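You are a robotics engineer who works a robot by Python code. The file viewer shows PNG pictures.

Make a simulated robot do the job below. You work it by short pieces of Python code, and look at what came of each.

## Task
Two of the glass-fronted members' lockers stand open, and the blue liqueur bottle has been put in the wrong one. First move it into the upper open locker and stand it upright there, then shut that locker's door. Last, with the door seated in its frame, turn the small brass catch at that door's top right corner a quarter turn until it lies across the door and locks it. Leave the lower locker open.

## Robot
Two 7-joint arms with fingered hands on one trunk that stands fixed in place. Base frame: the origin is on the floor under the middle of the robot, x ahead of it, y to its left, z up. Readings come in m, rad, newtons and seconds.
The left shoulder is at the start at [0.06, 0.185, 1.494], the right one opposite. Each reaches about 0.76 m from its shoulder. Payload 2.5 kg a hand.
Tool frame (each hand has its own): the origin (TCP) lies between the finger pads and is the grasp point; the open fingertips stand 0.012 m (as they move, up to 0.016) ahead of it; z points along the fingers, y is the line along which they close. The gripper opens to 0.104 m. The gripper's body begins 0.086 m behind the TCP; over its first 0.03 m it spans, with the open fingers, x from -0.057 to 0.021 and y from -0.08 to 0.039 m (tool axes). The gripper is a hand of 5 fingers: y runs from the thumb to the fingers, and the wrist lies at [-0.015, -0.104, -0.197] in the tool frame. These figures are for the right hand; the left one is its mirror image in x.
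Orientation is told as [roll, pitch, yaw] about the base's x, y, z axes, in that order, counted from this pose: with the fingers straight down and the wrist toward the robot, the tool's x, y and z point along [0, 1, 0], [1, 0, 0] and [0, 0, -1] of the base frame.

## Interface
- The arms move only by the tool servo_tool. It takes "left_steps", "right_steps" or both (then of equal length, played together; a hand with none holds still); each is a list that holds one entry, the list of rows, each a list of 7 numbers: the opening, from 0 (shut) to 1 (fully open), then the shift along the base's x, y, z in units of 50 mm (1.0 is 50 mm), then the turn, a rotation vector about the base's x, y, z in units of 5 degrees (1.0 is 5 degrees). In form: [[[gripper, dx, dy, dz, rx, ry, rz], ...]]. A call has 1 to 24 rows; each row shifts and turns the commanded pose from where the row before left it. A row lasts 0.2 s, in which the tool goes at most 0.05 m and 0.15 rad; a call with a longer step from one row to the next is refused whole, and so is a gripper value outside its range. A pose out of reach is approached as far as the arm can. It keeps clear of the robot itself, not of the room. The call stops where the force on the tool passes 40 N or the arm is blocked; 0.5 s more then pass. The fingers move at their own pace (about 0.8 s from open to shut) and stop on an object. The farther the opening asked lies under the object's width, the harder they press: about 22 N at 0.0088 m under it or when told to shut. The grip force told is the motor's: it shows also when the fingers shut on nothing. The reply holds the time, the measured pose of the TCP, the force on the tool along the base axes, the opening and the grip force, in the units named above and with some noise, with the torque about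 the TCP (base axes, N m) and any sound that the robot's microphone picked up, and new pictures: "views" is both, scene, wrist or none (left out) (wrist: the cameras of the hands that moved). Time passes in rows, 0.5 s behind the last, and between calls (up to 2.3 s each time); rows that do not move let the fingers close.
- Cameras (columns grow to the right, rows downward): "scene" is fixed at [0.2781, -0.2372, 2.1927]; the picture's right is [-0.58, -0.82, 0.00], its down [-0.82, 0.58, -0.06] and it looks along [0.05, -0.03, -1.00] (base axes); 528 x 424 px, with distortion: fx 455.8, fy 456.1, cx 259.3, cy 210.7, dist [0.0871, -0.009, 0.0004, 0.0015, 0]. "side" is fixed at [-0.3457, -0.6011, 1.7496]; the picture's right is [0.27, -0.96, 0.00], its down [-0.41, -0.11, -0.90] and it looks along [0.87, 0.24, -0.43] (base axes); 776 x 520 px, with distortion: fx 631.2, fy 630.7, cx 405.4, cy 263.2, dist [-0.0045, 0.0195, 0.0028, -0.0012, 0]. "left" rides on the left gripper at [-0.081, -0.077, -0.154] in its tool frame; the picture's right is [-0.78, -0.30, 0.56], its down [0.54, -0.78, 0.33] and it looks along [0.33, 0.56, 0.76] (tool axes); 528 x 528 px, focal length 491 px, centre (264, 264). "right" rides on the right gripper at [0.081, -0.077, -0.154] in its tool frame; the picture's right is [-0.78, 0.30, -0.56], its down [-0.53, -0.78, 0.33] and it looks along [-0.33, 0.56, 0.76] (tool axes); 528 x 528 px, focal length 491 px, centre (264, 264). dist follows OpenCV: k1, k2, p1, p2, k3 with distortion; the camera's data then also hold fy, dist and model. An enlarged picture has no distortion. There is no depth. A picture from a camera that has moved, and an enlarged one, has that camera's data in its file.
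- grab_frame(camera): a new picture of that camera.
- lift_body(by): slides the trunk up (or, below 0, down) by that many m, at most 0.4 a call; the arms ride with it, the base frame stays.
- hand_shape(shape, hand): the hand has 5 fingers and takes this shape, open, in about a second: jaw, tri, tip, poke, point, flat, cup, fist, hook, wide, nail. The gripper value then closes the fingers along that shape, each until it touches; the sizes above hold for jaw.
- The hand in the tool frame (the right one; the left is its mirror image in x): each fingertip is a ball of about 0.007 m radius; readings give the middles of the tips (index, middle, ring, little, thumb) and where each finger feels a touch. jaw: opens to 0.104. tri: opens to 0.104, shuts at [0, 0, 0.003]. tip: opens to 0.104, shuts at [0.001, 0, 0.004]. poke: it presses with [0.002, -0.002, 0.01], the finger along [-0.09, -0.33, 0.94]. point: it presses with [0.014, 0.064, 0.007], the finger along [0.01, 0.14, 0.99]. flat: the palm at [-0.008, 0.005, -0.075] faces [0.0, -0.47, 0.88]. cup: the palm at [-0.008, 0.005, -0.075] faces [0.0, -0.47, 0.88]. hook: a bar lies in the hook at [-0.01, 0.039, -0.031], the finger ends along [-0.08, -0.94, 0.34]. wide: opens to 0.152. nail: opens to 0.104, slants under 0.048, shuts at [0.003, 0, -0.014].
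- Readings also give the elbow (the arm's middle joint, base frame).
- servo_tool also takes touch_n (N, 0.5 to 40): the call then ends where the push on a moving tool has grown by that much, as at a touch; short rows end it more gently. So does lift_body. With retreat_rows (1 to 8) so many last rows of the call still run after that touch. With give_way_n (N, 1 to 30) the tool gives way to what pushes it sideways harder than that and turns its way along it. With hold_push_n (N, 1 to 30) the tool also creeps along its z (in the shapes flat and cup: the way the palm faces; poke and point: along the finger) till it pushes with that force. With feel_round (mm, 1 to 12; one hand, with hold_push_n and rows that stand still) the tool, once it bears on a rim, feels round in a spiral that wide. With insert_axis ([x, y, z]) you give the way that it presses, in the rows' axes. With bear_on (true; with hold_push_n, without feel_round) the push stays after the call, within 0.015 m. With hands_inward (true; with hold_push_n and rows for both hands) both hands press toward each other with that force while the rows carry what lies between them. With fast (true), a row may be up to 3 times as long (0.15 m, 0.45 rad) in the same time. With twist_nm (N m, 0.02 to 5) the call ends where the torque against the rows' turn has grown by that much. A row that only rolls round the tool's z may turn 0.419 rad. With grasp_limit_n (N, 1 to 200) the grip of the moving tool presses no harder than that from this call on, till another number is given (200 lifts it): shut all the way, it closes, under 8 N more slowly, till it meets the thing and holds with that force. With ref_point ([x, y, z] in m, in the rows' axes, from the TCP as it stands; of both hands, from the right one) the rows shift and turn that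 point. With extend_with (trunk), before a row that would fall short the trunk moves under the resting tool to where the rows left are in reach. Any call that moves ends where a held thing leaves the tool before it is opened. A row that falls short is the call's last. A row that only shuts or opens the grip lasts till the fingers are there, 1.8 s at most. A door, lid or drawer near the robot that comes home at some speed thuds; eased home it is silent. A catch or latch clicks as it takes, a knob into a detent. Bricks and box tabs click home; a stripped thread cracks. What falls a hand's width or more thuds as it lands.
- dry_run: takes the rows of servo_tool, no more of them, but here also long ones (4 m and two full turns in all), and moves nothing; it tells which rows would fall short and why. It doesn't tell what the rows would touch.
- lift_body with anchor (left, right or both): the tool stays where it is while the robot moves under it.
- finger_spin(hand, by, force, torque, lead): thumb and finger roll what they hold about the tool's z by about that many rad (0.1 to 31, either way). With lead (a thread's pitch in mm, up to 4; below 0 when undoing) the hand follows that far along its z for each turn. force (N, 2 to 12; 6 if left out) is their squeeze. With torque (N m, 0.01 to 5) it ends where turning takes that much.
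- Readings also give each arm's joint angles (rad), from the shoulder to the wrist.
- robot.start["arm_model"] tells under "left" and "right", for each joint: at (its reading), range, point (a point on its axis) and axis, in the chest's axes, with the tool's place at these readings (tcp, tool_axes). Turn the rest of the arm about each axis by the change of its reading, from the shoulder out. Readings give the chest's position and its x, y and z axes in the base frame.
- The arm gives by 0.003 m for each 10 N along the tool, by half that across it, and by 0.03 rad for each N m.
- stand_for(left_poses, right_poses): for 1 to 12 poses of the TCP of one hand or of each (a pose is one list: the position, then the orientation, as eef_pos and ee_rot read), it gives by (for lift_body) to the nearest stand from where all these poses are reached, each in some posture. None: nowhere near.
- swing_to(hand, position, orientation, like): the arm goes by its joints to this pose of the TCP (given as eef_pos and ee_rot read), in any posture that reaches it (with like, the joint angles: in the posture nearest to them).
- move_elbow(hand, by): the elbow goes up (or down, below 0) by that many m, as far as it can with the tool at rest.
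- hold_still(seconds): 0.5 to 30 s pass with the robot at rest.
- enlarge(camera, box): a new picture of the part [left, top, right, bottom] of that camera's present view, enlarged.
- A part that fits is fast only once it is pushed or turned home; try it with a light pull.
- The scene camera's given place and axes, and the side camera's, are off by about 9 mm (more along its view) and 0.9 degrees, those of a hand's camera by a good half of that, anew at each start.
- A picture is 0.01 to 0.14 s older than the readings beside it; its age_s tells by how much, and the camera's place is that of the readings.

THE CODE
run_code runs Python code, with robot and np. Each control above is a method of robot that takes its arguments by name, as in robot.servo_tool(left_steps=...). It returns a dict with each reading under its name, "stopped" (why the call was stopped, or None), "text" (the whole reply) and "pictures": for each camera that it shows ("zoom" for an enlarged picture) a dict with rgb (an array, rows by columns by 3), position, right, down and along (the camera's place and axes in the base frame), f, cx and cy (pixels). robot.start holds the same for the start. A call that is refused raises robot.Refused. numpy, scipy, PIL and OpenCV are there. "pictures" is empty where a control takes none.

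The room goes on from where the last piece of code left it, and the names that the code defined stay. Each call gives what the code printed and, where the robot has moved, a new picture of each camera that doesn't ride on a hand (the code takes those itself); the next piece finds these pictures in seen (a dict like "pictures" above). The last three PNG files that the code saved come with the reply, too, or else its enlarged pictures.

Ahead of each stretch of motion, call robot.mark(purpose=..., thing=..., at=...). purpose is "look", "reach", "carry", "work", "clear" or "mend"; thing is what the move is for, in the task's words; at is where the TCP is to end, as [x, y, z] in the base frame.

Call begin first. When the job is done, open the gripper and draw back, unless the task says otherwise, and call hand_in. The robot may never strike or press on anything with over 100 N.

Request:
begin()

```text
The code runs in /workdir/runs/start0.
clock: 0.0
left_eef_pos: [0.3241, -0.0247, 1.6382]
left_ee_rot: [-0.002, 0.003, 0.002]
left_force: [0.1, 0.6, -0.7]
left_ft_torque: [-0.01, 0.02, -0.01]
left_finger_gap: 0.1036
left_gripper_force: 0.1
left_shape: jaw
left_fingertips: [[-0.0064, 0.0582, 0.0032], [0.0111, 0.0588, 0.0037], [0.0282, 0.0605, 0.0001], [0.0431, 0.0567, -0.0194], [0.0008, -0.0585, 0.0017]]
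left_joint angles: [2.545, 0.213, -1.351, 1.447, 1.869, -1.885, 1.318]
left_elbow: [0.2092, 0.2259, 1.7164]
right_eef_pos: [0.2483, -0.2914, 1.5456]
right_ee_rot: [0.001, -0.001, 0.001]
right_force: [-0.2, -0.5, -0.2]
right_ft_torque: [0.09, 0.03, -0.01]
right_finger_gap: 0.1037
right_gripper_force: 0.1
right_shape: jaw
right_fingertips: [[0.0061, 0.0579, 0.0028], [-0.0109, 0.0594, 0.0041], [-0.0278, 0.0591, -0.0002], [-0.0433, 0.0577, -0.0189], [-0.0003, -0.0601, 0.0021]]
right_joint angles: [0.761, 1.801, 0.372, 2.14, -1.1, 1.838, -2.477]
right_elbow: [0.0272, -0.4459, 1.555]
trunk travel left (down, up): [-0.889, 0.051]
chest position: [0.0008, 0.0003, 1.4946]
chest axes: [[1.0, 0.0, 0.0], [0.0, 1.0, 0.0], [0.0, 0.0, 1.0]]
at 0 s; pictures: scene, side
```

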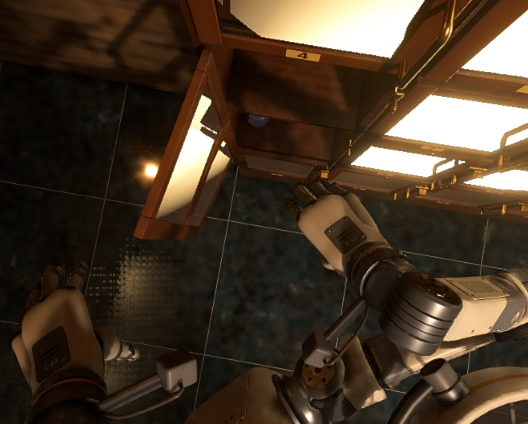

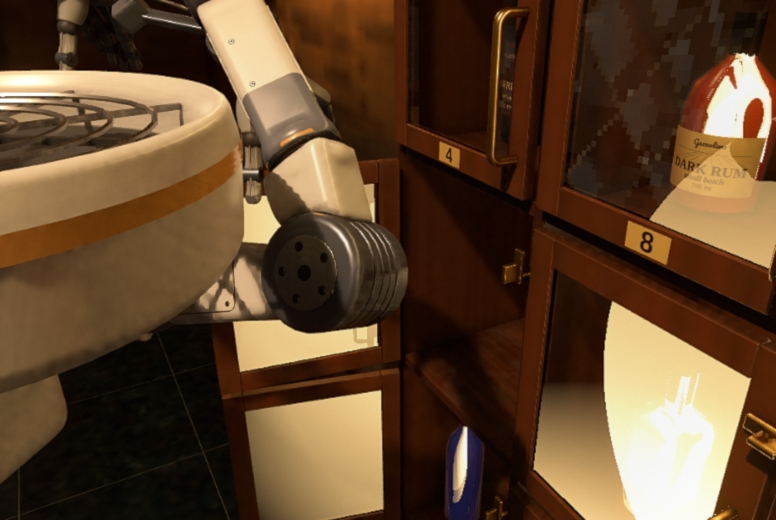

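```python
import numpy as np
from PIL import Image
print(robot.start.keys())
print(robot.start['arm_model'])
P={}
for c in ['scene','side','left','right']:
    r=robot.grab_frame(camera=c)
    p=r['pictures'][c]
    P[c]=p
    print(c,{k:v for k,v in p.items() if k!='rgb'})
    Image.fromarray(p['rgb']).save(f'{c}0.png')
print(r['text'])
for c in ['left','right']:
    Image.fromarray(P[c]['rgb']).resize((1056,1056),Image.LANCZOS).save(f'{c}0b.png')
Image.fromarray(P['scene']['rgb']).resize((1584,1272),Image.LANCZOS).save(f'scene0b.png')
```

```text
dict_keys(['stopped', 'text', 'clock', 'left_eef_pos', 'left_ee_rot', 'left_force', 'left_ft_torque', 'left_finger_gap', 'left_gripper_force', 'left_shape', 'left_fingertips', 'left_joint angles', 'left_elbow', 'right_eef_pos', 'right_ee_rot', 'right_force', 'right_ft_torque', 'right_finger_gap', 'right_gripper_force', 'right_shape', 'right_fingertips', 'right_joint angles', 'right_elbow', 'trunk travel left (down, up)', 'chest position', 'chest axes', 'pictures', 'arm_model'])
{'left': {'at': [2.54417, 0.2138, -1.35176, 1.4467, 1.86907, -1.88548, 1.31842], 'range': [[-1.15192, 2.96706], [-0.40143, 2.56563], [-2.56563, 2.56563], [0.03491, 2.51327], [-2.86234, 2.86234], [-2.00713, 2.00713], [-3.00197, 3.00197]], 'point': [[0.06, 0.1262, 0.0], [0.06, 0.185, 0.0], [0.1045, 0.2022, 0.0654], [0.2071, 0.2232, 0.224], [0.2186, 0.1532, 0.2719], [0.2196, -0.0095, 0.3411], [0.2526, -0.0095, 0.2971]], 'axis': [[0.0, -1.0, 0.0], [-0.8268, 0.0, 0.5625], [-0.5497, -0.2122, -0.808], [0.833, -0.2124, -0.5109], [-0.0054, 0.9203, -0.3913], [-0.7737, -0.2517, -0.5814], [-0.6008, 0.0, 0.7994]], 'slides': [False, False, False, False, False, False, False], 'tcp': [0.3238, -0.0246, 0.1437], 'tool_axes': [[-0.0017, 1.0, -0.0012], [1.0, 0.0017, -0.0013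], [-0.0013, -0.0012, -1.0]]}, 'right': {'at': [0.76079, 1.80153, 0.37228, 2.13942, -1.09886, 1.83818, -2.47749], 'range': [[-1.15192, 2.96706], [-0.40143, 2.56563], [-2.56563, 2.56563], [0.03491, 2.51327], [-2.86234, 2.86234], [-2.00713, 2.00713], [-3.00197, 3.00197]], 'point': [[0.06, -0.1262, 0.0], [0.06, -0.185, 0.0], [0.0472, -0.2639, 0.0134], [0.026, -0.4462, 0.0627], [0.0652, -0.4123, 0.1308], [0.1444, -0.3072, 0.2489], [0.1775, -0.3072, 0.205]], 'axis': [[0.0, -1.0, 0.0], [-0.7243, 0.0, -0.6895], [-0.1577, -0.9735, 0.1656], [-0.8887, 0.213, 0.4059], [0.4476, 0.5943, 0.6682], [-0.4921, 0.7876, -0.3709], [0.6019, 0.0, -0.7985]], 'slides': [False, False, False, False, False, False, False], 'tcp': [0.2488, -0.2922, 0.0517], 'tool_axes': [[0.0002, 1.0, 0.0002], [1.0, -0.0002, 0.0001], [0.0001, 0.0002, -1.0]]}}
scene {'position': array([ 0.2781, -0.2372,  2.1927]), 'right': array([-0.5767, -0.8169,  0.    ]), 'down': array([-0.8156,  0.5758, -0.057 ]), 'along': array([ 0.0465, -0.0329, -0.9984]), 'f': 455.8, 'cx': 259.3, 'cy': 210.7, 'fy': 456.1, 'dist': array([ 0.0871, -0.009 ,  0.0004,  0.0015,  0.    ]), 'model': 'radial', 'age_s': 0.104}
side {'position': array([-0.3457, -0.6011,  1.7496]), 'right': array([ 0.266, -0.964,  0.   ]), 'down': array([-0.4112, -0.1135, -0.9044]), 'along': array([ 0.8718,  0.2406, -0.4266]), 'f': 631.2, 'cx': 405.4, 'cy': 263.2, 'fy': 630.7, 'dist': array([-0.0045,  0.0195,  0.0028, -0.0012,  0.    ]), 'model': 'radial', 'age_s': 0.104}
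left {'position': array([ 0.2472, -0.1061,  1.7929]), 'right': array([-0.2955, -0.7779, -0.5545]), 'down': array([-0.779 ,  0.5323, -0.3315]), 'along': array([ 0.553 ,  0.334 , -0.7633]), 'f': 491.3, 'cx': 264.0, 'cy': 264.0, 'age_s': 0.084}
right {'position': array([ 0.1732, -0.2111,  1.6998]), 'right': array([ 0.2965, -0.7754,  0.5576]), 'down': array([-0.7764, -0.5356, -0.3321]), 'along': array([ 0.5562, -0.3345, -0.7607]), 'f': 491.3, 'cx': 264.0, 'cy': 264.0, 'age_s': 0.097}
taken
at 0 s; pictures: left0b.png, right0b.png, scene0b.png
```

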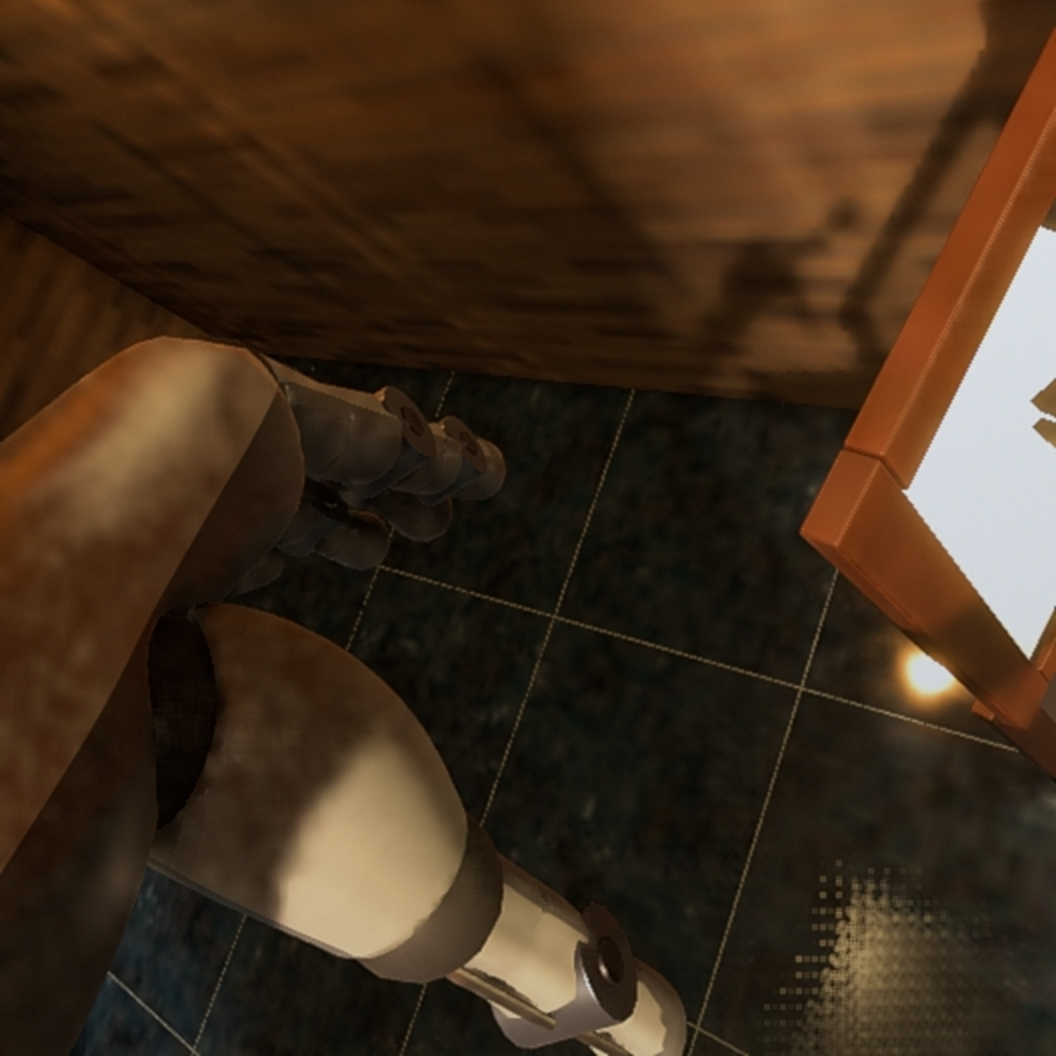

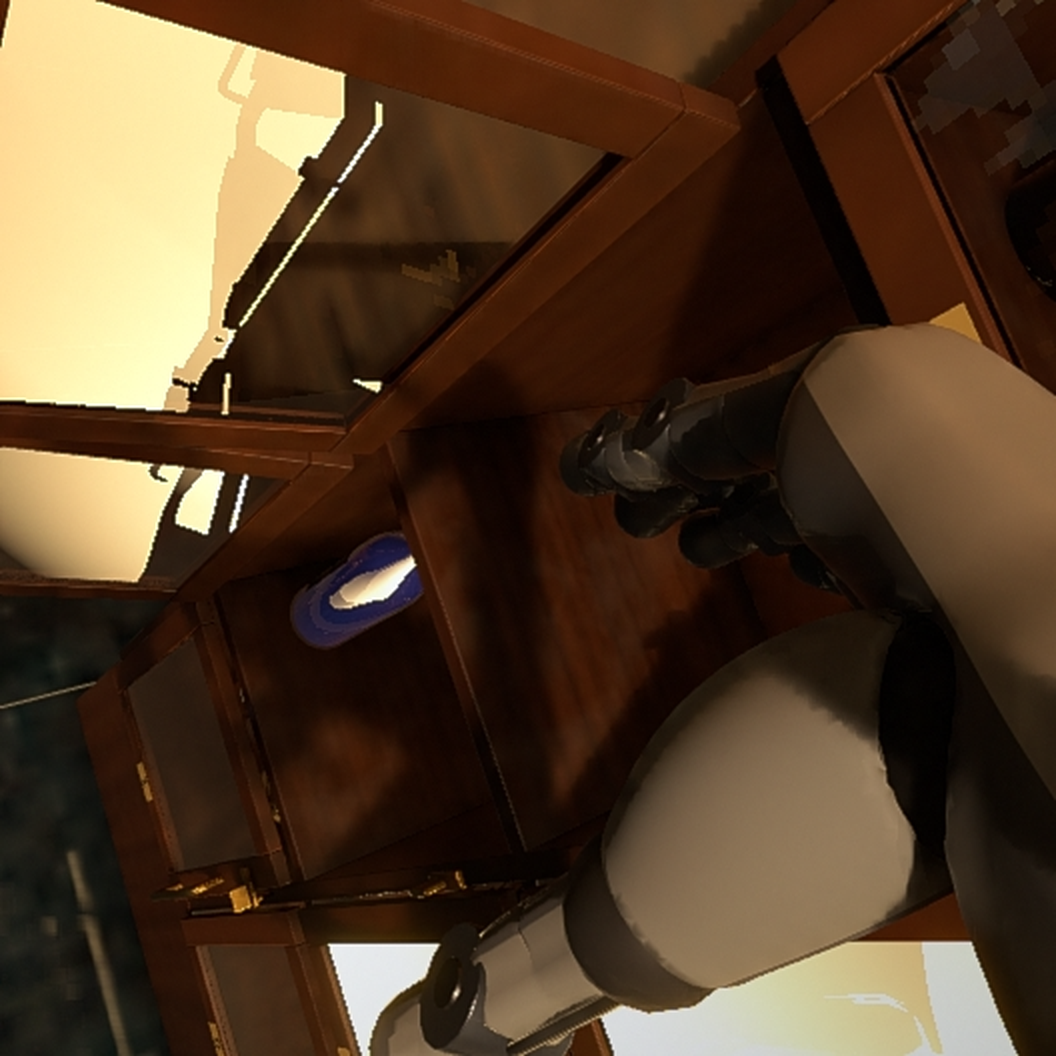

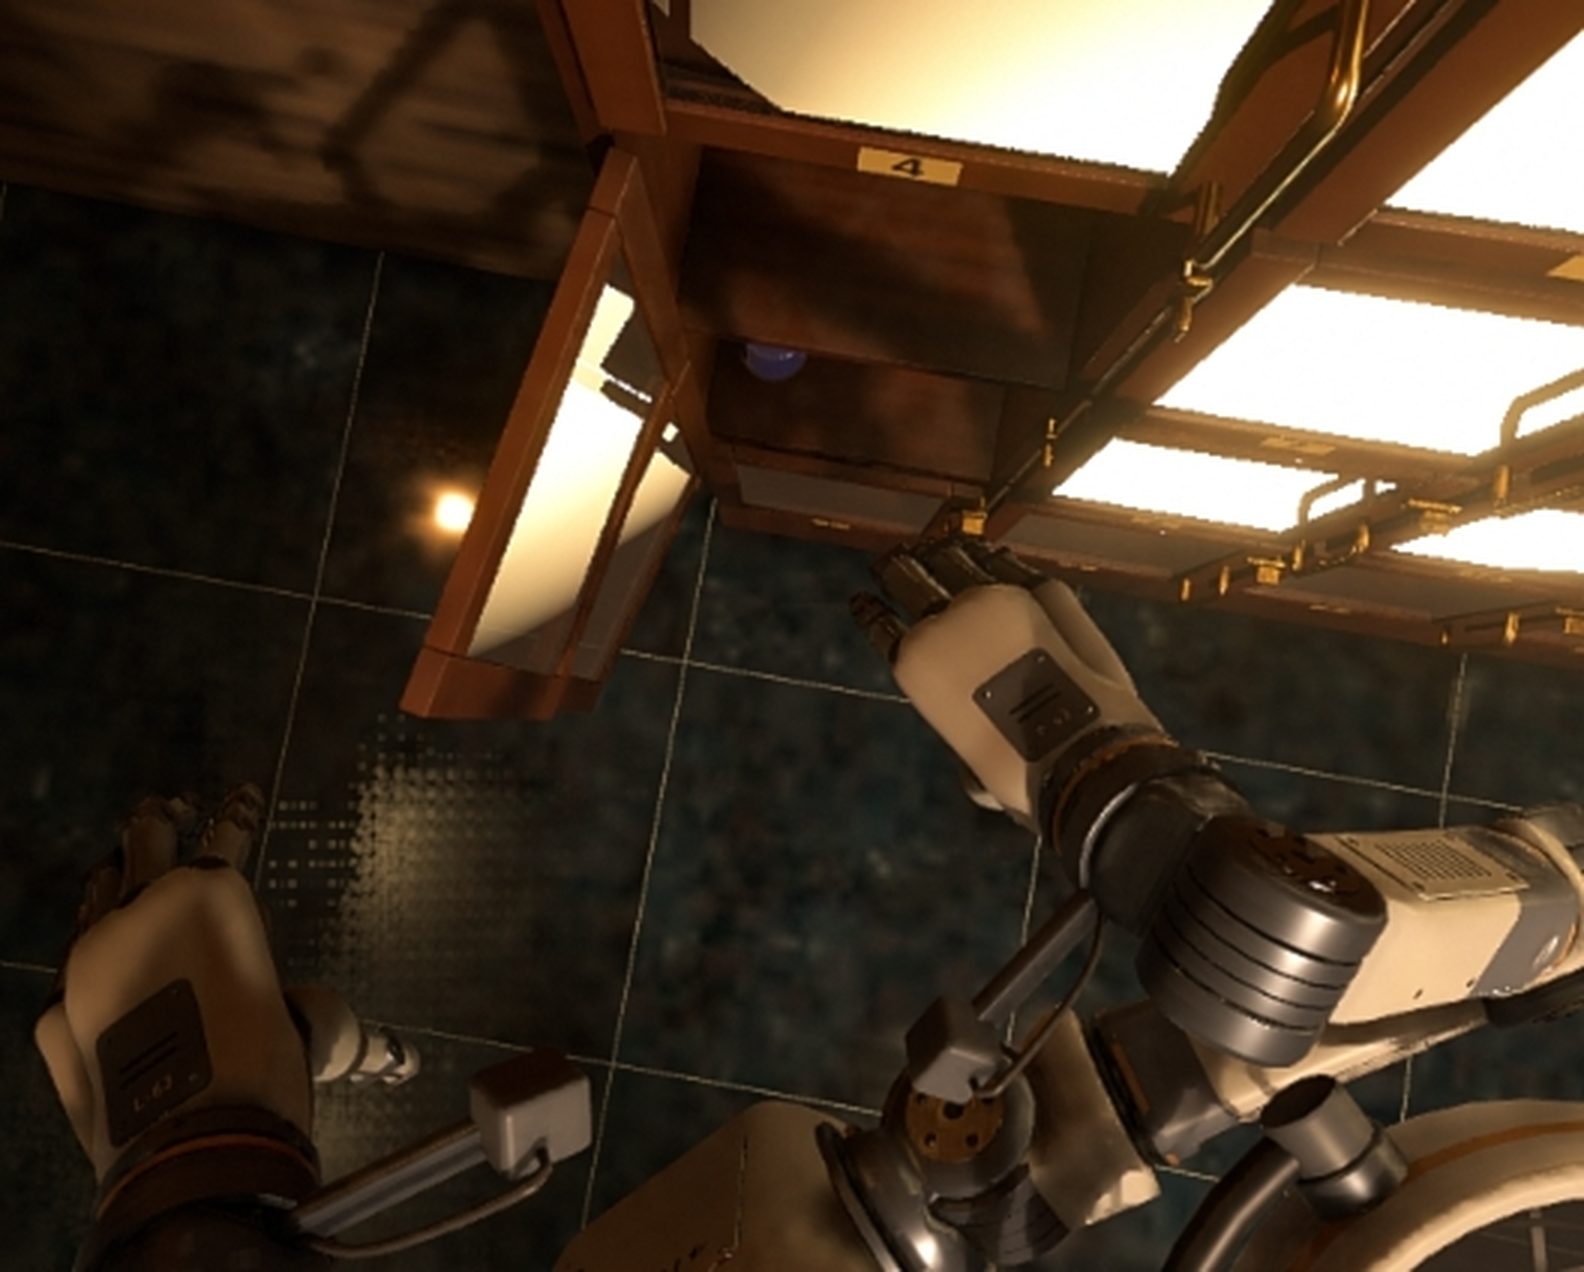

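```python
import cv2
def ray(p,u,v):
    fy=p.get('fy',p['f'])
    if 'dist' in p and p.get('dist') is not None and np.any(p['dist']):
        K=np.array([[p['f'],0,p['cx']],[0,fy,p['cy']],[0,0,1]])
        xy=cv2.undistortPoints(np.array([[[u,v]]],float),K,np.array(p['dist'],float))[0,0]
    else: xy=np.array([(u-p['cx'])/p['f'],(v-p['cy'])/fy])
    d=np.array(p['along'])+xy[0]*np.array(p['right'])+xy[1]*np.array(p['down'])
    return np.array(p['position'],float),d/np.linalg.norm(d)
def proj(p,X):
    X=np.atleast_2d(np.array(X,float))-p['position']
    c=np.stack([X@p['right'],X@p['down'],X@p['along']],1)
    x=c[:,0]/c[:,2];y=c[:,1]/c[:,2]
    if 'dist' in p and p.get('dist') is not None:
        k1,k2,p1,p2,k3=p['dist'];r2=x*x+y*y;s=1+k1*r2+k2*r2*r2+k3*r2**3
        x,y=x*s+2*p1*x*y+p2*(r2+2*x*x),y*s+p1*(r2+2*y*y)+2*p2*x*y
    return np.stack([p['f']*x+p['cx'],p.get('fy',p['f'])*y+p['cy']],1)
def tri(*obs):
    A=np.zeros((3,3));b=np.zeros(3);R=[ray(*o) for o in obs]
    for o,d in R:
        M=np.eye(3)-np.outer(d,d);A+=M;b+=M@o
    X=np.linalg.solve(A,b)
    return X,[round(float(np.linalg.norm(np.cross(X-o,d))),4) for o,d in R]
def hit(p,u,v,n,c):
    o,d=ray(p,u,v);n=np.array(n,float);return o+d*(c-o@n)/(d@n)
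def gam(a,g=0.6): return (255*(a/255.)**g).astype(np.uint8)
def zoom(cam,box,name,g=0.65):
    r=robot.enlarge(camera=cam,box=box);p=r['pictures']['zoom']
    Image.fromarray(gam(p['rgb'],g)).save(name+'.png');print(name,p['rgb'].shape,{k:v for k,v in p.items() if k!='rgb'})
    return p
np.set_printoptions(precision=4,suppress=True)
Z={}
Z['s1']=zoom('side',[380,130,600,350],'s1')
Z['s2']=zoom('side',[380,300,600,520],'s2')
Z['c1']=zoom('scene',[180,20,420,200],'c1')
```

```text
s1 (519, 776, 3) {'position': array([-0.3457, -0.6011,  1.7496]), 'right': array([ 0.266, -0.964,  0.   ]), 'down': array([-0.4112, -0.1135, -0.9044]), 'along': array([ 0.8718,  0.2406, -0.4266]), 'f': 1485.9, 'cx': 188.0, 'cy': 315.0, 'age_s': 0.104}
s2 (519, 776, 3) {'position': array([-0.3457, -0.6011,  1.7496]), 'right': array([ 0.266, -0.964,  0.   ]), 'down': array([-0.4112, -0.1135, -0.9044]), 'along': array([ 0.8718,  0.2406, -0.4266]), 'f': 1493.3, 'cx': 187.5, 'cy': -86.8, 'age_s': 0.104}
c1 (425, 528, 3) {'position': array([ 0.2781, -0.2372,  2.1927]), 'right': array([-0.5767, -0.8169,  0.    ]), 'down': array([-0.8156,  0.5758, -0.057 ]), 'along': array([ 0.0465, -0.0329, -0.9984]), 'f': 1011.2, 'cx': 175.5, 'cy': 432.4, 'age_s': 0.104}
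at 0 s; pictures: s1.png, s2.png, c1.png
```

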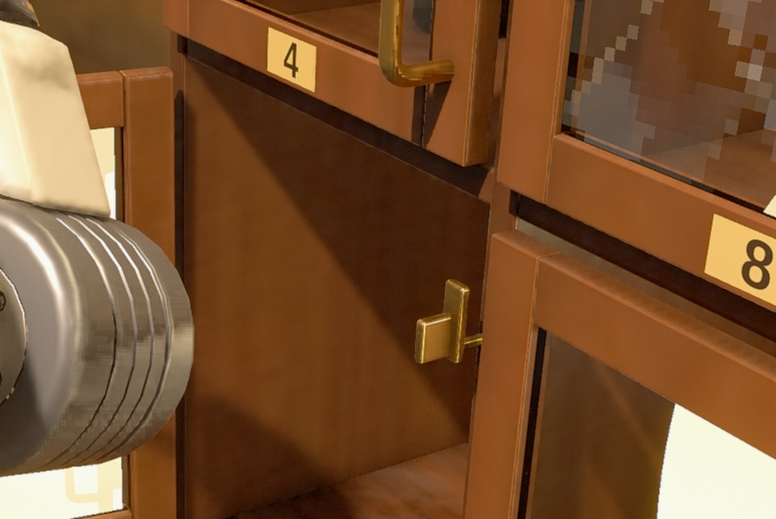

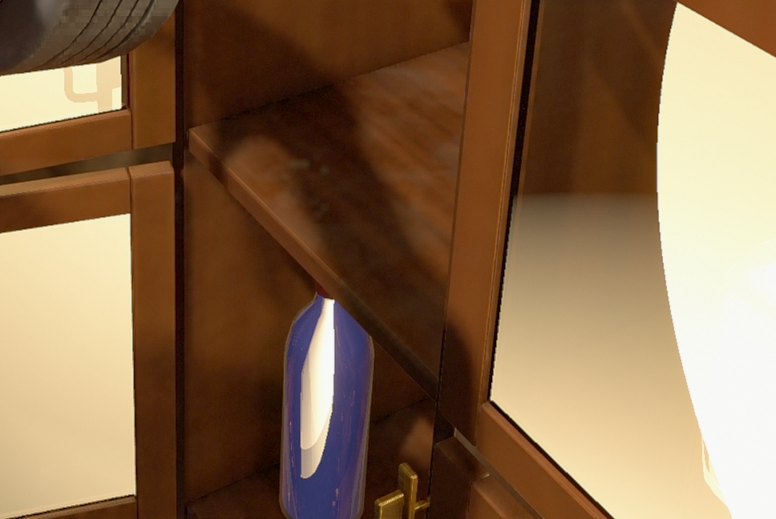

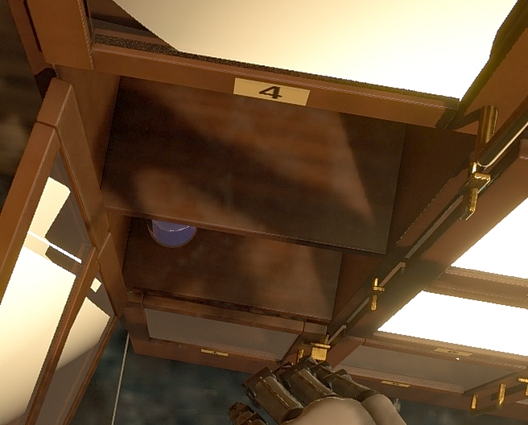

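```python
Z['s3']=zoom('side',[470,225,590,305],'s3')
Z['c2']=zoom('scene',[360,55,440,120],'c2')
Z['r1']=zoom('right',[60,190,330,480],'r1')
```

```text
s3 (519, 776, 3) {'position': array([-0.3457, -0.6011,  1.7496]), 'right': array([ 0.266, -0.964,  0.   ]), 'down': array([-0.4112, -0.1135, -0.9044]), 'along': array([ 0.8718,  0.2406, -0.4266]), 'f': 4071.1, 'cx': -416.6, 'cy': 248.9, 'age_s': 0.104}
c2 (425, 528, 3) {'position': array([ 0.2781, -0.2372,  2.1927]), 'right': array([-0.5767, -0.8169,  0.    ]), 'down': array([-0.8156,  0.5758, -0.057 ]), 'along': array([ 0.0465, -0.0329, -0.9984]), 'f': 3011.0, 'cx': -650.1, 'cy': 1013.8, 'age_s': 0.104}
r1 (528, 528, 3) {'position': array([ 0.1732, -0.2111,  1.6998]), 'right': array([ 0.2965, -0.7754,  0.5576]), 'down': array([-0.7764, -0.5356, -0.3321]), 'along': array([ 0.5562, -0.3345, -0.7607]), 'f': 894.5, 'cx': 389.6, 'cy': 134.7, 'age_s': 0.097}
at 0 s; pictures: s3.png, c2.png, r1.png
```

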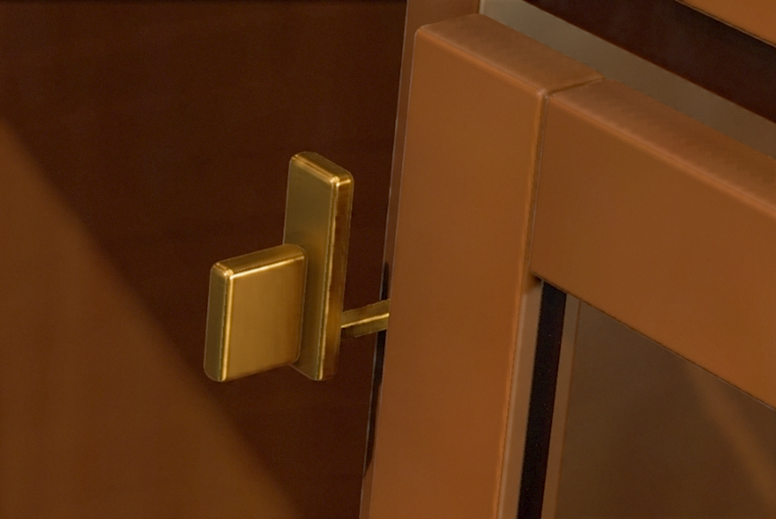

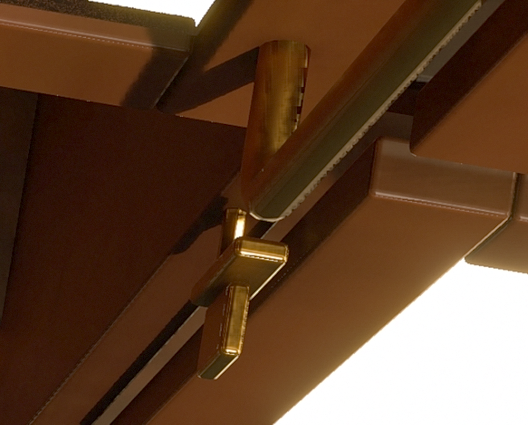

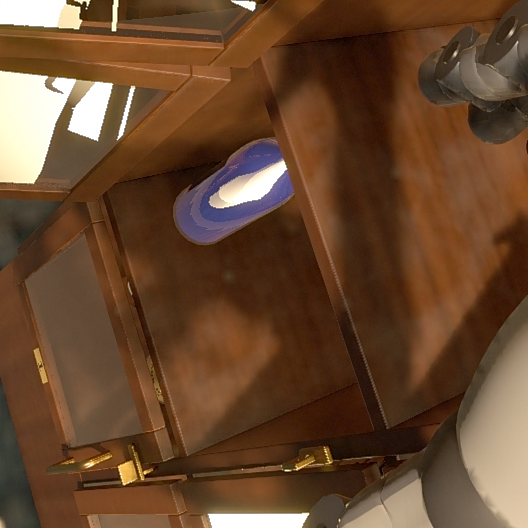

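```python
Z['c3']=zoom('scene',[110,30,300,250],'c3')
Z['s4']=zoom('side',[190,300,560,520],'s4')
Z['l1']=zoom('left',[330,0,528,420],'l1')
```

```text
c3 (425, 528, 3) {'position': array([ 0.2781, -0.2372,  2.1927]), 'right': array([-0.5767, -0.8169,  0.    ]), 'down': array([-0.8156,  0.5758, -0.057 ]), 'along': array([ 0.0465, -0.0329, -0.9984]), 'f': 890.9, 'cx': 368.9, 'cy': 348.3, 'age_s': 0.104}
s4 (519, 776, 3) {'position': array([-0.3457, -0.6011,  1.7496]), 'right': array([ 0.266, -0.964,  0.   ]), 'down': array([-0.4112, -0.1135, -0.9044]), 'along': array([ 0.8718,  0.2406, -0.4266]), 'f': 1324.3, 'cx': 451.2, 'cy': -47.5, 'age_s': 0.104}
l1 (528, 528, 3) {'position': array([ 0.2472, -0.1061,  1.7929]), 'right': array([-0.2955, -0.7779, -0.5545]), 'down': array([-0.779 ,  0.5323, -0.3315]), 'along': array([ 0.553 ,  0.334 , -0.7633]), 'f': 617.7, 'cx': 196.1, 'cy': 331.9, 'age_s': 0.084}
at 0 s; pictures: c3.png, s4.png, l1.png
```

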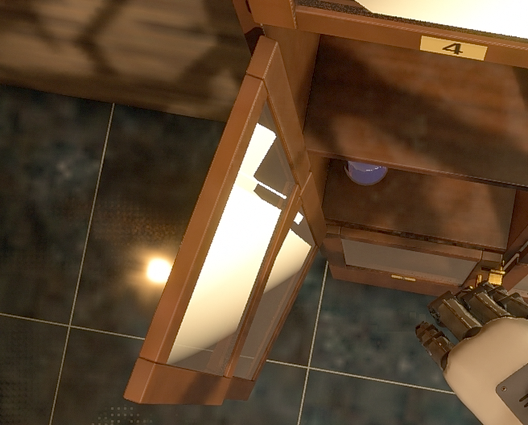

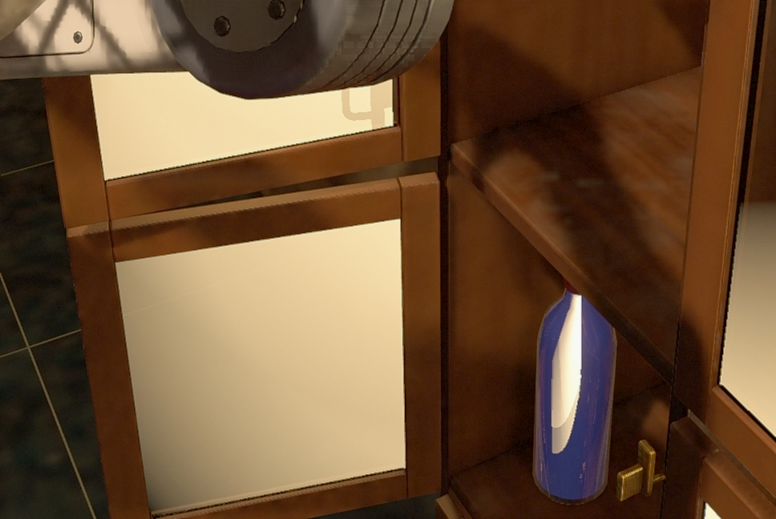

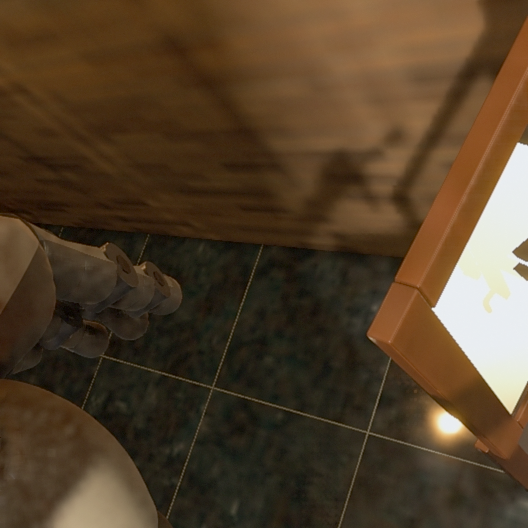

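```python
R0=P['right'];L0=P['left']
pts={}
def T(name,*o):
    X,e=tri(*o);pts[name]=X;print(name,X,e);return X
T('plate4',(Z['c1'],271,92),(Z['s1'],291,60))
T('plate4TL',(Z['c1'],235,77),(Z['s1'],268,27),(R0,965/2,304/2))
T('plate4TR',(Z['c1'],310,87),(Z['s1'],316,45))
T('shelfFL',(Z['c1'],105,207),(Z['s2'],190,130),(Z['r1'],259,50))
T('shelfFR',(Z['c1'],386,252),(Z['r1'],388,428))
T('lowFL',(Z['c1'],122,286),(Z['s4'],451,479),(Z['r1'],113,185))
T('lowFR',(Z['c1'],333,319),(Z['r1'],187,455))
T('catchbar_top',(Z['c2'],263,250),(Z['s3'],321,168))
T('catchtab_topfront',(Z['c2'],228,352),(Z['s3'],221,269))
T('catchtab_botfront',(Z['c2'],207,377),(Z['s3'],213,378))
T('door7 TL front',(Z['c2'],371,192),(Z['s3'],416,32))
T('door7 joint front',(Z['c2'],511,214),(Z['s3'],545,94))
T('door hinge top innerface',(Z['c3'],278,43),(Z['s1'],172,69),(R0,738/2,128/2))
T('door joint innerface',(Z['c3'],265,79),(Z['s1'],125,74),(R0,683/2,112/2))
T('door free top outer',(Z['c3'],124,397),(Z['l1'],368,334))
T('door free top inner',(Z['c3'],141,402),(Z['l1'],389,345))
T('door joint free outer',(Z['c3'],137,356),(Z['l1'],394,281))
T('bottle base',(Z['c1'],171,226),(Z['s4'],569,480),(Z['r1'],203,214))
T('lowcatch',(Z['c1'],377,284),(Z['s4'],647,443))
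```

```text
plate4 [ 0.4592 -0.442   1.5235] [0.0029, 0.0029]
plate4TL [ 0.483  -0.4205  1.5375] [0.0078, 0.0035, 0.0089]
plate4TR [ 0.4429 -0.4596  1.5379] [0.0037, 0.0037]
shelfFL [ 0.5804 -0.3438  1.1179] [0.0117, 0.0053, 0.016]
shelfFR [ 0.3649 -0.5589  1.1219] [0.0128, 0.0128]
lowFL [ 0.5804 -0.343   0.731 ] [0.0142, 0.0072, 0.0202]
lowFR [ 0.3556 -0.5425  0.7874] [0.0159, 0.0159]
catchbar_top [ 0.3362 -0.5545  1.4514] [0.0039, 0.0039]
catchtab_topfront [ 0.3213 -0.539   1.4358] [0.0034, 0.0034]
catchtab_botfront [ 0.3204 -0.5392  1.4144] [0.0034, 0.0034]
door7 TL front [ 0.3301 -0.5699  1.4822] [0.0046, 0.0046]
door7 joint front [ 0.3065 -0.5935  1.483 ] [0.0048, 0.0048]
door hinge top innerface [ 0.5612 -0.3377  1.4842] [0.0073, 0.0035, 0.0099]
door joint innerface [ 0.5425 -0.3117  1.4838] [0.0074, 0.0032, 0.0097]
door free top outer [ 0.3904 -0.0765  1.5062] [0.0078, 0.0078]
door free top inner [ 0.381  -0.083   1.5011] [0.0089, 0.0089]
door joint free outer [ 0.4136 -0.1004  1.4953] [0.0082, 0.0082]
bottle base [ 0.612  -0.4534  0.7258] [0.0134, 0.0063, 0.0181]
lowcatch [ 0.3355 -0.5532  1.0675] [0.0025, 0.0025]
at 0 s; pictures: none, as the robot has not moved
```

```python
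Z['s5']=zoom('side',[626,390,776,520],'s5')
Z['s6']=zoom('side',[380,0,640,230],'s6')
Z['c4']=zoom('scene',[300,110,528,230],'c4')
```

```text
s5 (519, 776, 3) {'position': array([-0.3457, -0.6011,  1.7496]), 'right': array([ 0.266, -0.964,  0.   ]), 'down': array([-0.4112, -0.1135, -0.9044]), 'along': array([ 0.8718,  0.2406, -0.4266]), 'f': 2522.2, 'cx': -792.8, 'cy': -503.9, 'age_s': 0.104}
s6 (519, 776, 3) {'position': array([-0.3457, -0.6011,  1.7496]), 'right': array([ 0.266, -0.964,  0.   ]), 'down': array([-0.4112, -0.1135, -0.9044]), 'along': array([ 0.8718,  0.2406, -0.4266]), 'f': 1416.8, 'cx': 152.1, 'cy': 594.0, 'age_s': 0.104}
c4 (425, 528, 3) {'position': array([ 0.2781, -0.2372,  2.1927]), 'right': array([-0.5767, -0.8169,  0.    ]), 'down': array([-0.8156,  0.5758, -0.057 ]), 'along': array([ 0.0465, -0.0329, -0.9984]), 'f': 1092.1, 'cx': -97.1, 'cy': 309.4, 'age_s': 0.104}
at 0 s; pictures: s5.png, s6.png, c4.png
```

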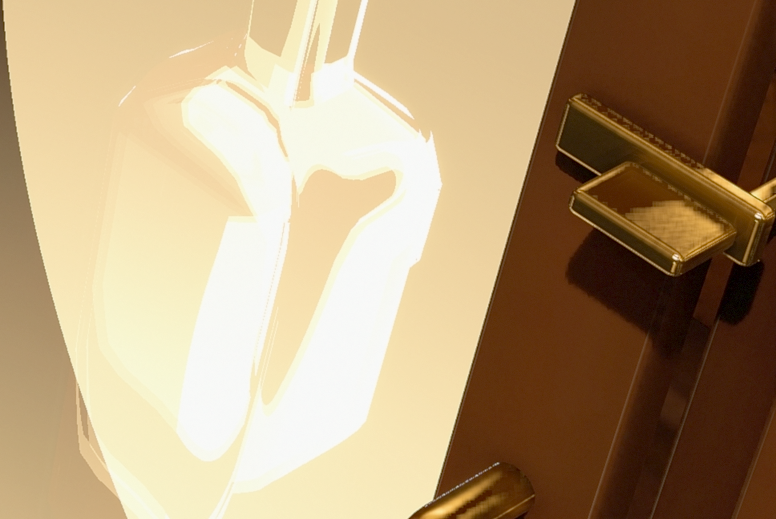

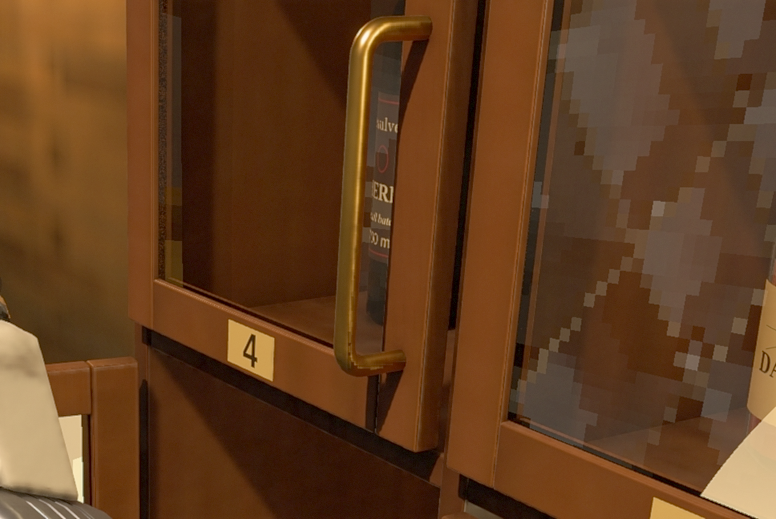

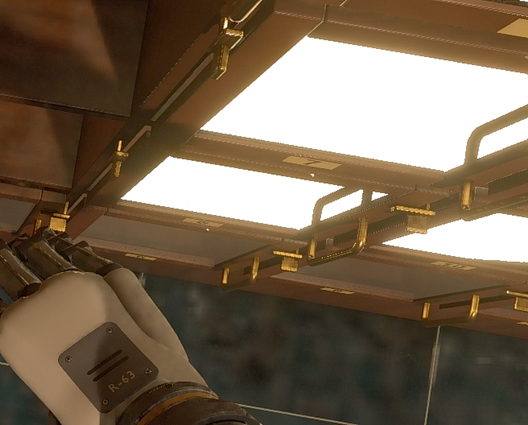

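```python
Z['s7']=zoom('side',[390,410,540,520],'s7')
Z['c5']=zoom('scene',[215,95,305,165],'c5',0.5)
Z['r2']=zoom('right',[85,205,225,345],'r2',0.55)
```

```text
s7 (519, 776, 3) {'position': array([-0.3457, -0.6011,  1.7496]), 'right': array([ 0.266, -0.964,  0.   ]), 'down': array([-0.4112, -0.1135, -0.9044]), 'along': array([ 0.8718,  0.2406, -0.4266]), 'f': 2991.2, 'cx': 105.4, 'cy': -695.0, 'age_s': 0.104}
c5 (425, 528, 3) {'position': array([ 0.2781, -0.2372,  2.1927]), 'right': array([-0.5767, -0.8169,  0.    ]), 'down': array([-0.8156,  0.5758, -0.057 ]), 'along': array([ 0.0465, -0.0329, -0.9984]), 'f': 2680.2, 'cx': 259.9, 'cy': 684.5, 'age_s': 0.104}
r2 (528, 528, 3) {'position': array([ 0.1732, -0.2111,  1.6998]), 'right': array([ 0.2965, -0.7754,  0.5576]), 'down': array([-0.7764, -0.5356, -0.3321]), 'along': array([ 0.5562, -0.3345, -0.7607]), 'f': 1853.0, 'cx': 675.1, 'cy': 222.5, 'age_s': 0.097}
at 0 s; pictures: s7.png, c5.png, r2.png
```

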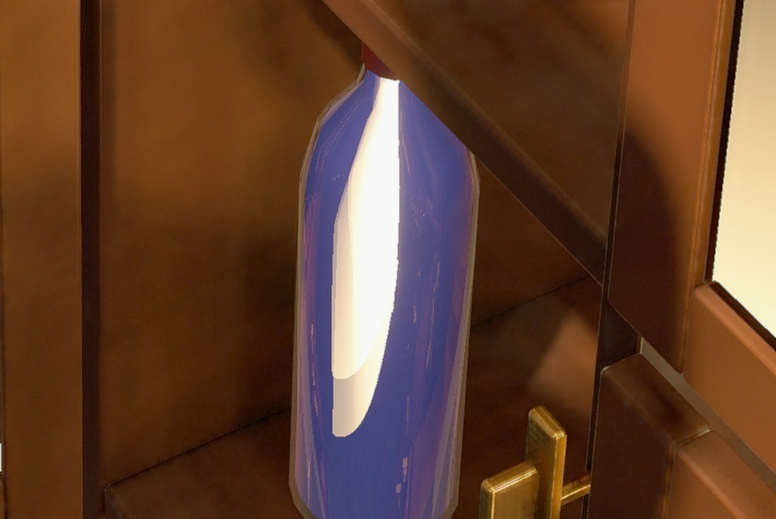

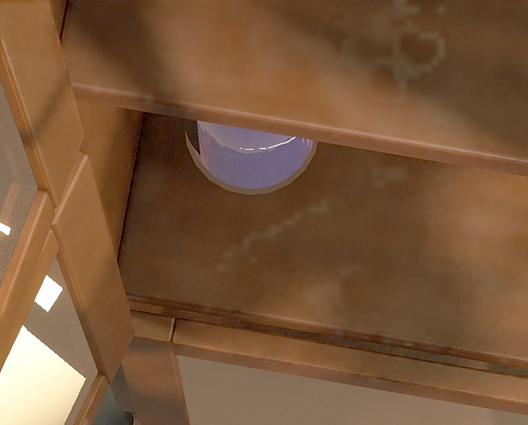

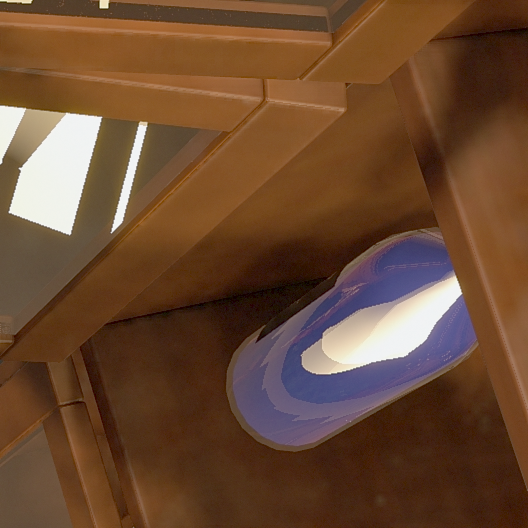

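```python
from scipy.optimize import least_squares
from scipy.spatial.transform import Rotation as Rot
Z['R0']=R0;Z['L0']=L0;Z['scene0']=P['scene'];Z['side0']=P['side']
camof={k:{'s':'side','c':'scene','r':'right','l':'left','R':'right','L':'left'}[k[0]] for k in Z}
camof['scene0']='scene'
par0=dict(phi=-np.pi/4,x0=0.58,y0=-0.344,W=0.305,z1=1.12,z0=0.74,td=0.018,ztop=1.483,
  ca=0.315,cz=1.425,cb=-0.052,cbar=-0.03,pitch=0.38,ba=0.06,bb=0.1,br=0.036,th=1.745,th2=1.78,ha=-0.005,hb=-0.0,dw=0.31,dt=0.018,st=0.034,colp=0.325)
for c in ['scene','side','right','left']:
    for i in range(6): par0[f'{c}{i}']=0.
def axes(q):
    n=np.array([np.cos(q['phi']),np.sin(q['phi']),0]);r=np.array([n[1],-n[0],0]);return r,n
def C(q,a,b,z):
    r,n=axes(q);return np.array([q['x0'],q['y0'],0])+a*r+b*n+np.array([0,0,z])
def toC(q,X):
    r,n=axes(q);d=np.array(X)-np.array([q['x0'],q['y0'],0]);return np.stack([d@r,d@n,d[...,2]],-1)
def Dr(q,s,t,z,th=None):
    # s along door from hinge edge, t from inner face outward
    th=q['th'] if th is None else th
    return C(q,q['ha']+s*np.cos(th)-t*np.sin(th),q['hb']-s*np.sin(th)-t*np.cos(th),z)
def corr(q,p,c):
    M=np.stack([p['right'],p['down'],p['along']],1)
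    U,_,Vt=np.linalg.svd(M);M=U@Vt
    d=np.array([q[f'{c}{i}'] for i in range(6)])
    M2=M@Rot.from_rotvec(d[3:]).as_matrix()
    o={k:v for k,v in p.items()};o['position']=p['position']+M@d[:3];o['right'],o['down'],o['along']=M2.T
    return o
free={}
PO=[];LO=[];CO=[]
def po(f,*obs,s=1.0):
    for k,u,v in obs: PO.append((f,k,u,v,s))
def lo(f,dirf,*obs,s=1.0):
    for k,u,v in obs: LO.append((f,dirf,k,u,v,s))
def fp(name,*obs,s=1.0):
    X,_=tri(*[(Z[k],u,v) for k,u,v in obs])
    for i in range(3): par0[f'{name}{i}']=X[i]
    po(lambda q:np.array([q[f'{name}{i}'] for i in range(3)]),*obs,s=s)
dA=lambda q:axes(q)[0];dB=lambda q:axes(q)[1];dZ=lambda q:np.array([0,0,1.])
par0['sb']=0.
po(lambda q:C(q,0,0,q['z1']),('c5',72,88),('s2',190,130),('r2',411,57),('s4',452,145))
po(lambda q:C(q,q['W'],0,q['z1']),('c1',386,252),('c4',131,115),('r1',388,428))
po(lambda q:C(q,0,0,q['z0']),('s7',106,488),('r2',104,323))
po(lambda q:C(q,q['W'],0,q['z0']),('c1',333,319),('c4',72,189),('r1',187,455))
lo(lambda q:C(q,0,0,q['z0']),dB,('c5',142,112),('c5',119,265),('s7',290,406),('s7',580,279),('r2',320,279))
lo(lambda q:C(q,0,0,q['z1']),dB,('s2',465,43),('r2',525,31),('c1',119,78),('R0',550/2,411/2))
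lo(lambda q:C(q,q['W'],0,q['z1']),dB,('c1',405,125))
lo(lambda q:C(q,q['W'],0,q['z0']),dB,('c1',341,255),('r1',355,383))
po(lambda q:C(q,q['ca'],q['cbar'],q['cz']+q['cL']),('c2',263,250),('s3',321,168))
po(lambda q:C(q,q['ca'],q['cbar'],q['cz']+q['cL']-q['pitch']),('s7',547,421),('c4',119,155))
par0['cL']=0.03;par0['ct']=0.012
po(lambda q:C(q,q['ca'],q['cb'],q['cz']+q['ct']),('c2',228,353),('s3',219,269))
po(lambda q:C(q,q['ca'],q['cb'],q['cz']-q['ct']),('c2',207,377),('s3',213,378))
po(lambda q:C(q,q['ca'],q['cb'],q['cz']+q['ct']-q['pitch']),('s7',487,487),('r1',286,467),s=2)
par0['d7a']=0.325
po(lambda q:C(q,q['d7a'],-q['td'],q['ztop']),('c2',371,192),('s3',416,32))
po(lambda q:C(q,q['d7a']+q['st'],-q['td'],q['ztop']),('c2',511,214),('s3',545,94))
po(lambda q:C(q,q['d7a'],-q['td'],q['ztop']-q['pitch']),('s7',603,369))
po(lambda q:Dr(q,0,0,q['ztop']),('c3',278,43),('s1',172,69),('R0',738/2,128/2))
po(lambda q:Dr(q,q['st'],0,q['ztop']),('c3',265,79),('s1',125,74),('R0',683/2,112/2))
po(lambda q:Dr(q,q['dw'],q['dt'],q['ztop']),('c3',124,397),('l1',368,334))
po(lambda q:Dr(q,q['dw'],0,q['ztop']),('c3',141,402),('l1',389,345))
po(lambda q:Dr(q,q['dw']-q['st'],q['dt'],q['ztop']),('c3',137,356),('l1',394,281))
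po(lambda q:Dr(q,0,0,q['ztop']-q['pitch'],q['th2']),('c5',91,178),('s2',173,166),('r2',346,111),s=2)
po(lambda q:Dr(q,q['st'],0,q['ztop']-q['pitch'],q['th2']),('c5',56,234),('s2',130,174),('r2',264,101),s=2)
po(lambda q:Dr(q,q['dw'],0,q['ztop']-q['pitch'],q['th2']),('s4',68,234),s=2)
par0['dh']=0.36
po(lambda q:Dr(q,q['dw'],0,q['ztop']-q['dh']),('c3',223,404),s=2)
po(lambda q:Dr(q,0,0,q['ztop']-q['dh']),('s2',173,143),('r2',380,83),s=2)
po(lambda q:Dr(q,0,0,q['ztop']-q['dh']-q['pitch'],q['th2']),('s4',440,492),('r2',64,360),s=2)
par0['pa']=0.15;par0['pz']=1.523;par0['pb']=-0.02
po(lambda q:C(q,q['pa'],q['pb'],q['pz']),('c1',271,92),('s1',291,60),('s6',251,350))
po(lambda q:C(q,q['ca']+q['colp'],q['cb'],q['cz']),('s5',624,237),s=3)
po(lambda q:C(q,q['ca']+q['colp'],q['cb'],q['cz']-q['pitch']),('c4',415,231),s=2)
po(lambda q:C(q,q['ca']+q['colp'],q['cb'],q['cz']-2*q['pitch']),('c4',289,269),s=2)
# bottle silhouettes: tangent rays
for k,u,v in [('s7',300,200),('s7',290,480),('s7',478,200),('s7',460,480),('r2',248,342),('r2',380,408),('r2',470,352)]: CO.append((k,u,v))
def solve(par0,show=True):
    names=list(par0);x0=np.array([par0[k] for k in names])
    def res(x,split=False):
        q=dict(zip(names,x));cc={k:corr(q,Z[k],camof[k]) for k in used}
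        out=[];lab=[]
        for f,k,u,v,s in PO:
            sc=max(1,Z[k]['f']/550)*0.6*s
            out+=list((proj(cc[k],f(q))[0]-[u,v])/sc);lab+=[(k,u,v)]*2
        for f,df,k,u,v,s in LO:
            o,d=ray(cc[k],u,v);X=f(q);nn=np.cross(X-o,df(q));nn/=np.linalg.norm(nn)
            out.append(d@nn*min(550,Z[k]['f'])/(0.6*s));lab.append((k,u,v,'line'))
        for k,u,v in CO:
            o,d=ray(cc[k],u,v);X=C(q,q['ba'],q['bb'],0);nn=np.cross(d,[0,0,1]);nn/=np.linalg.norm(nn)
            out.append((abs((X-o)@nn)-q['br'])/0.001);lab.append((k,u,v,'cyl'))
        n=len(out)
        for c,sp,sr in [('scene',.006,.009),('side',.006,.009),('right',.003,.005),('left',.003,.005)]:
            out+=[q[f'{c}{i}']/(sp*(1.5 if i==2 else 1)) for i in range(3)]+[q[f'{c}{i}']/sr for i in range(3,6)]
        out+=list((x-x0)/1.0)
        if split: return out[:n],lab
        return np.array(out)
    used=set([o[1] for o in PO]+[o[2] for o in LO]+[o[0] for o in CO])
    s=least_squares(res,x0,loss='soft_l1',f_scale=2,x_scale=0.01)
    q=dict(zip(names,s.x));sd=np.sqrt(np.diag(np.linalg.inv(s.jac.T@s.jac)))
    if show:
        print('; '.join(f'{k}={v:.4f}({e:.4f})' for k,v,e in zip(names,s.x,sd)))
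        o,lab=res(s.x,True);print('rms',np.sqrt(np.mean(np.square(o))),[(l,round(e,1)) for e,l in zip(o,lab) if abs(e)>2.5])
    return q
Q=solve(par0)
print(np.degrees([Q['phi'],Q['th'],Q['th2']]),C(Q,Q['ba'],Q['bb'],Q['z0']),C(Q,Q['ca'],Q['cb'],Q['cz']))
```

```text
phi=-0.7876(0.0048); x0=0.6057(0.0056); y0=-0.3403(0.0033); W=0.3226(0.0037); z1=1.0888(0.0083); z0=0.6841(0.0130); td=0.0242(0.0014); ztop=1.4737(0.0044); ca=0.3277(0.0036); cz=1.4129(0.0049); cb=-0.0525(0.0015); cbar=-0.0299(0.0013); pitch=0.4045(0.0046); ba=0.0613(0.0016); bb=0.1032(0.0022); br=0.0374(0.0006); th=1.7575(0.0039); th2=1.8394(0.0140); ha=0.0164(0.0012); hb=-0.0242(0.0012); dw=0.3162(0.0034); dt=0.0148(0.0006); st=0.0338(0.0005); colp=0.3340(0.0039); scene0=-0.0171(0.0029); scene1=0.0064(0.0032); scene2=0.0020(0.0052); scene3=0.0160(0.0020); scene4=-0.0044(0.0015); scene5=0.0097(0.0046); side0=-0.0018(0.0043); side1=-0.0037(0.0040); side2=-0.0071(0.0067); side3=-0.0075(0.0026); side4=0.0010(0.0041); side5=-0.0012(0.0024); right0=0.0011(0.0024); right1=0.0024(0.0025); right2=0.0009(0.0034); right3=-0.0057(0.0031); right4=-0.0074(0.0029); right5=-0.0083(0.0037); left0=0.0006(0.0025); left1=-0.0015(0.0025); left2=0.0015(0.0040); left3=0.0005(0.0047); left4=0.0002(0.0047); left5=0.0005(0.0048); sb=0.0000(1.0000); cL=0.0277(0.0011); ct=0.0111(0.0006); d7a=0.3442(0.0038); dh=0.3782(0.0046); pa=0.1588(0.0023); pz=1.5160(0.0042); pb=-0.0239(0.0014)
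rms 1.215994399373632 [(('c5', 72, 88), np.float64(-5.3)), (('r2', 411, 57), np.float64(-5.4)), (('r2', 104, 323), np.float64(-4.9)), (('r1', 286, 467), np.float64(3.0)), (('c5', 91, 178), np.float64(-3.1)), (('s5', 624, 237), np.float64(-3.7)), (('R0', 275.0, 205.5, 'line'), np.float64(-2.6))]
[-45.1238 100.6974 105.3919] [ 0.6351 -0.4566  0.6841] [ 0.3364 -0.5343  1.4129]
at 0 s; pictures: none, as the robot has not moved
```

```python
def box_edges(f,a0,a1,b0,b1,z0,z1):
    E=[]
    for b in (b0,b1):
        for z in (z0,z1): E.append((f(a0,b,z),f(a1,b,z)))
    for a in (a0,a1):
        for z in (z0,z1): E.append((f(a,b0,z),f(a,b1,z)))
        for b in (b0,b1): E.append((f(a,b,z0),f(a,b,z1)))
    return E
def model_edges(q,bottle=None):
    c=lambda a,b,z:C(q,a,b,z);E=[]
    for z in (q['z0'],q['z1'],q['z1']+q['pitch']): E+=box_edges(c,0,q['W'],0,0.3,z-0.018,z)
    E+=[(c(a,0,q['z0']),c(a,0,q['z1']+q['pitch'])) for a in (0,q['W'])]
    E+=box_edges(lambda s,t,z:Dr(q,s,t,z),0,q['dw'],0,q['dt'],q['ztop']-q['dh'],q['ztop'])
    E+=box_edges(lambda s,t,z:Dr(q,s,t,z-q['pitch'],q['th2']),0,q['dw'],0,q['dt'],q['ztop']-q['dh'],q['ztop'])
    ba,bb,bz=bottle or (q['ba'],q['bb'],q['z0'])
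    for z,r in ((0,q['br']),(0.16,q['br']),(0.21,0.013),(0.27,0.013)):
        t=np.linspace(0,2*np.pi,17);pp=[c(ba+r*np.cos(x),bb+r*np.sin(x),bz+z) for x in t];E+=list(zip(pp[:-1],pp[1:]))
    return E
def overlay(k,q,name,E=None,sc=2,g=0.6):
    p=corr(q,Z[k],camof[k]);im=cv2.resize(gam(p['rgb'],g),None,fx=sc,fy=sc,interpolation=cv2.INTER_CUBIC)
    for A,B in (E or model_edges(q)):
        X=A+np.linspace(0,1,12)[:,None]*(B-A)
        X=X[(X-p['position'])@p['along']>0.03]
        if len(X)<2: continue
        uv=(proj(p,X)+0.5)*sc-0.5
        if np.abs(uv).max()>2e4: continue
        cv2.polylines(im,[(uv*16).astype(np.int32)],False,(0,255,0),1,cv2.LINE_AA,4)
    Image.fromarray(im).save(name+'.png')
overlay('R0',Q,'o1');overlay('c1',Q,'o2');overlay('side0',Q,'o3')
```

```text
at 0 s; pictures: o1.png, o2.png, o3.png
```

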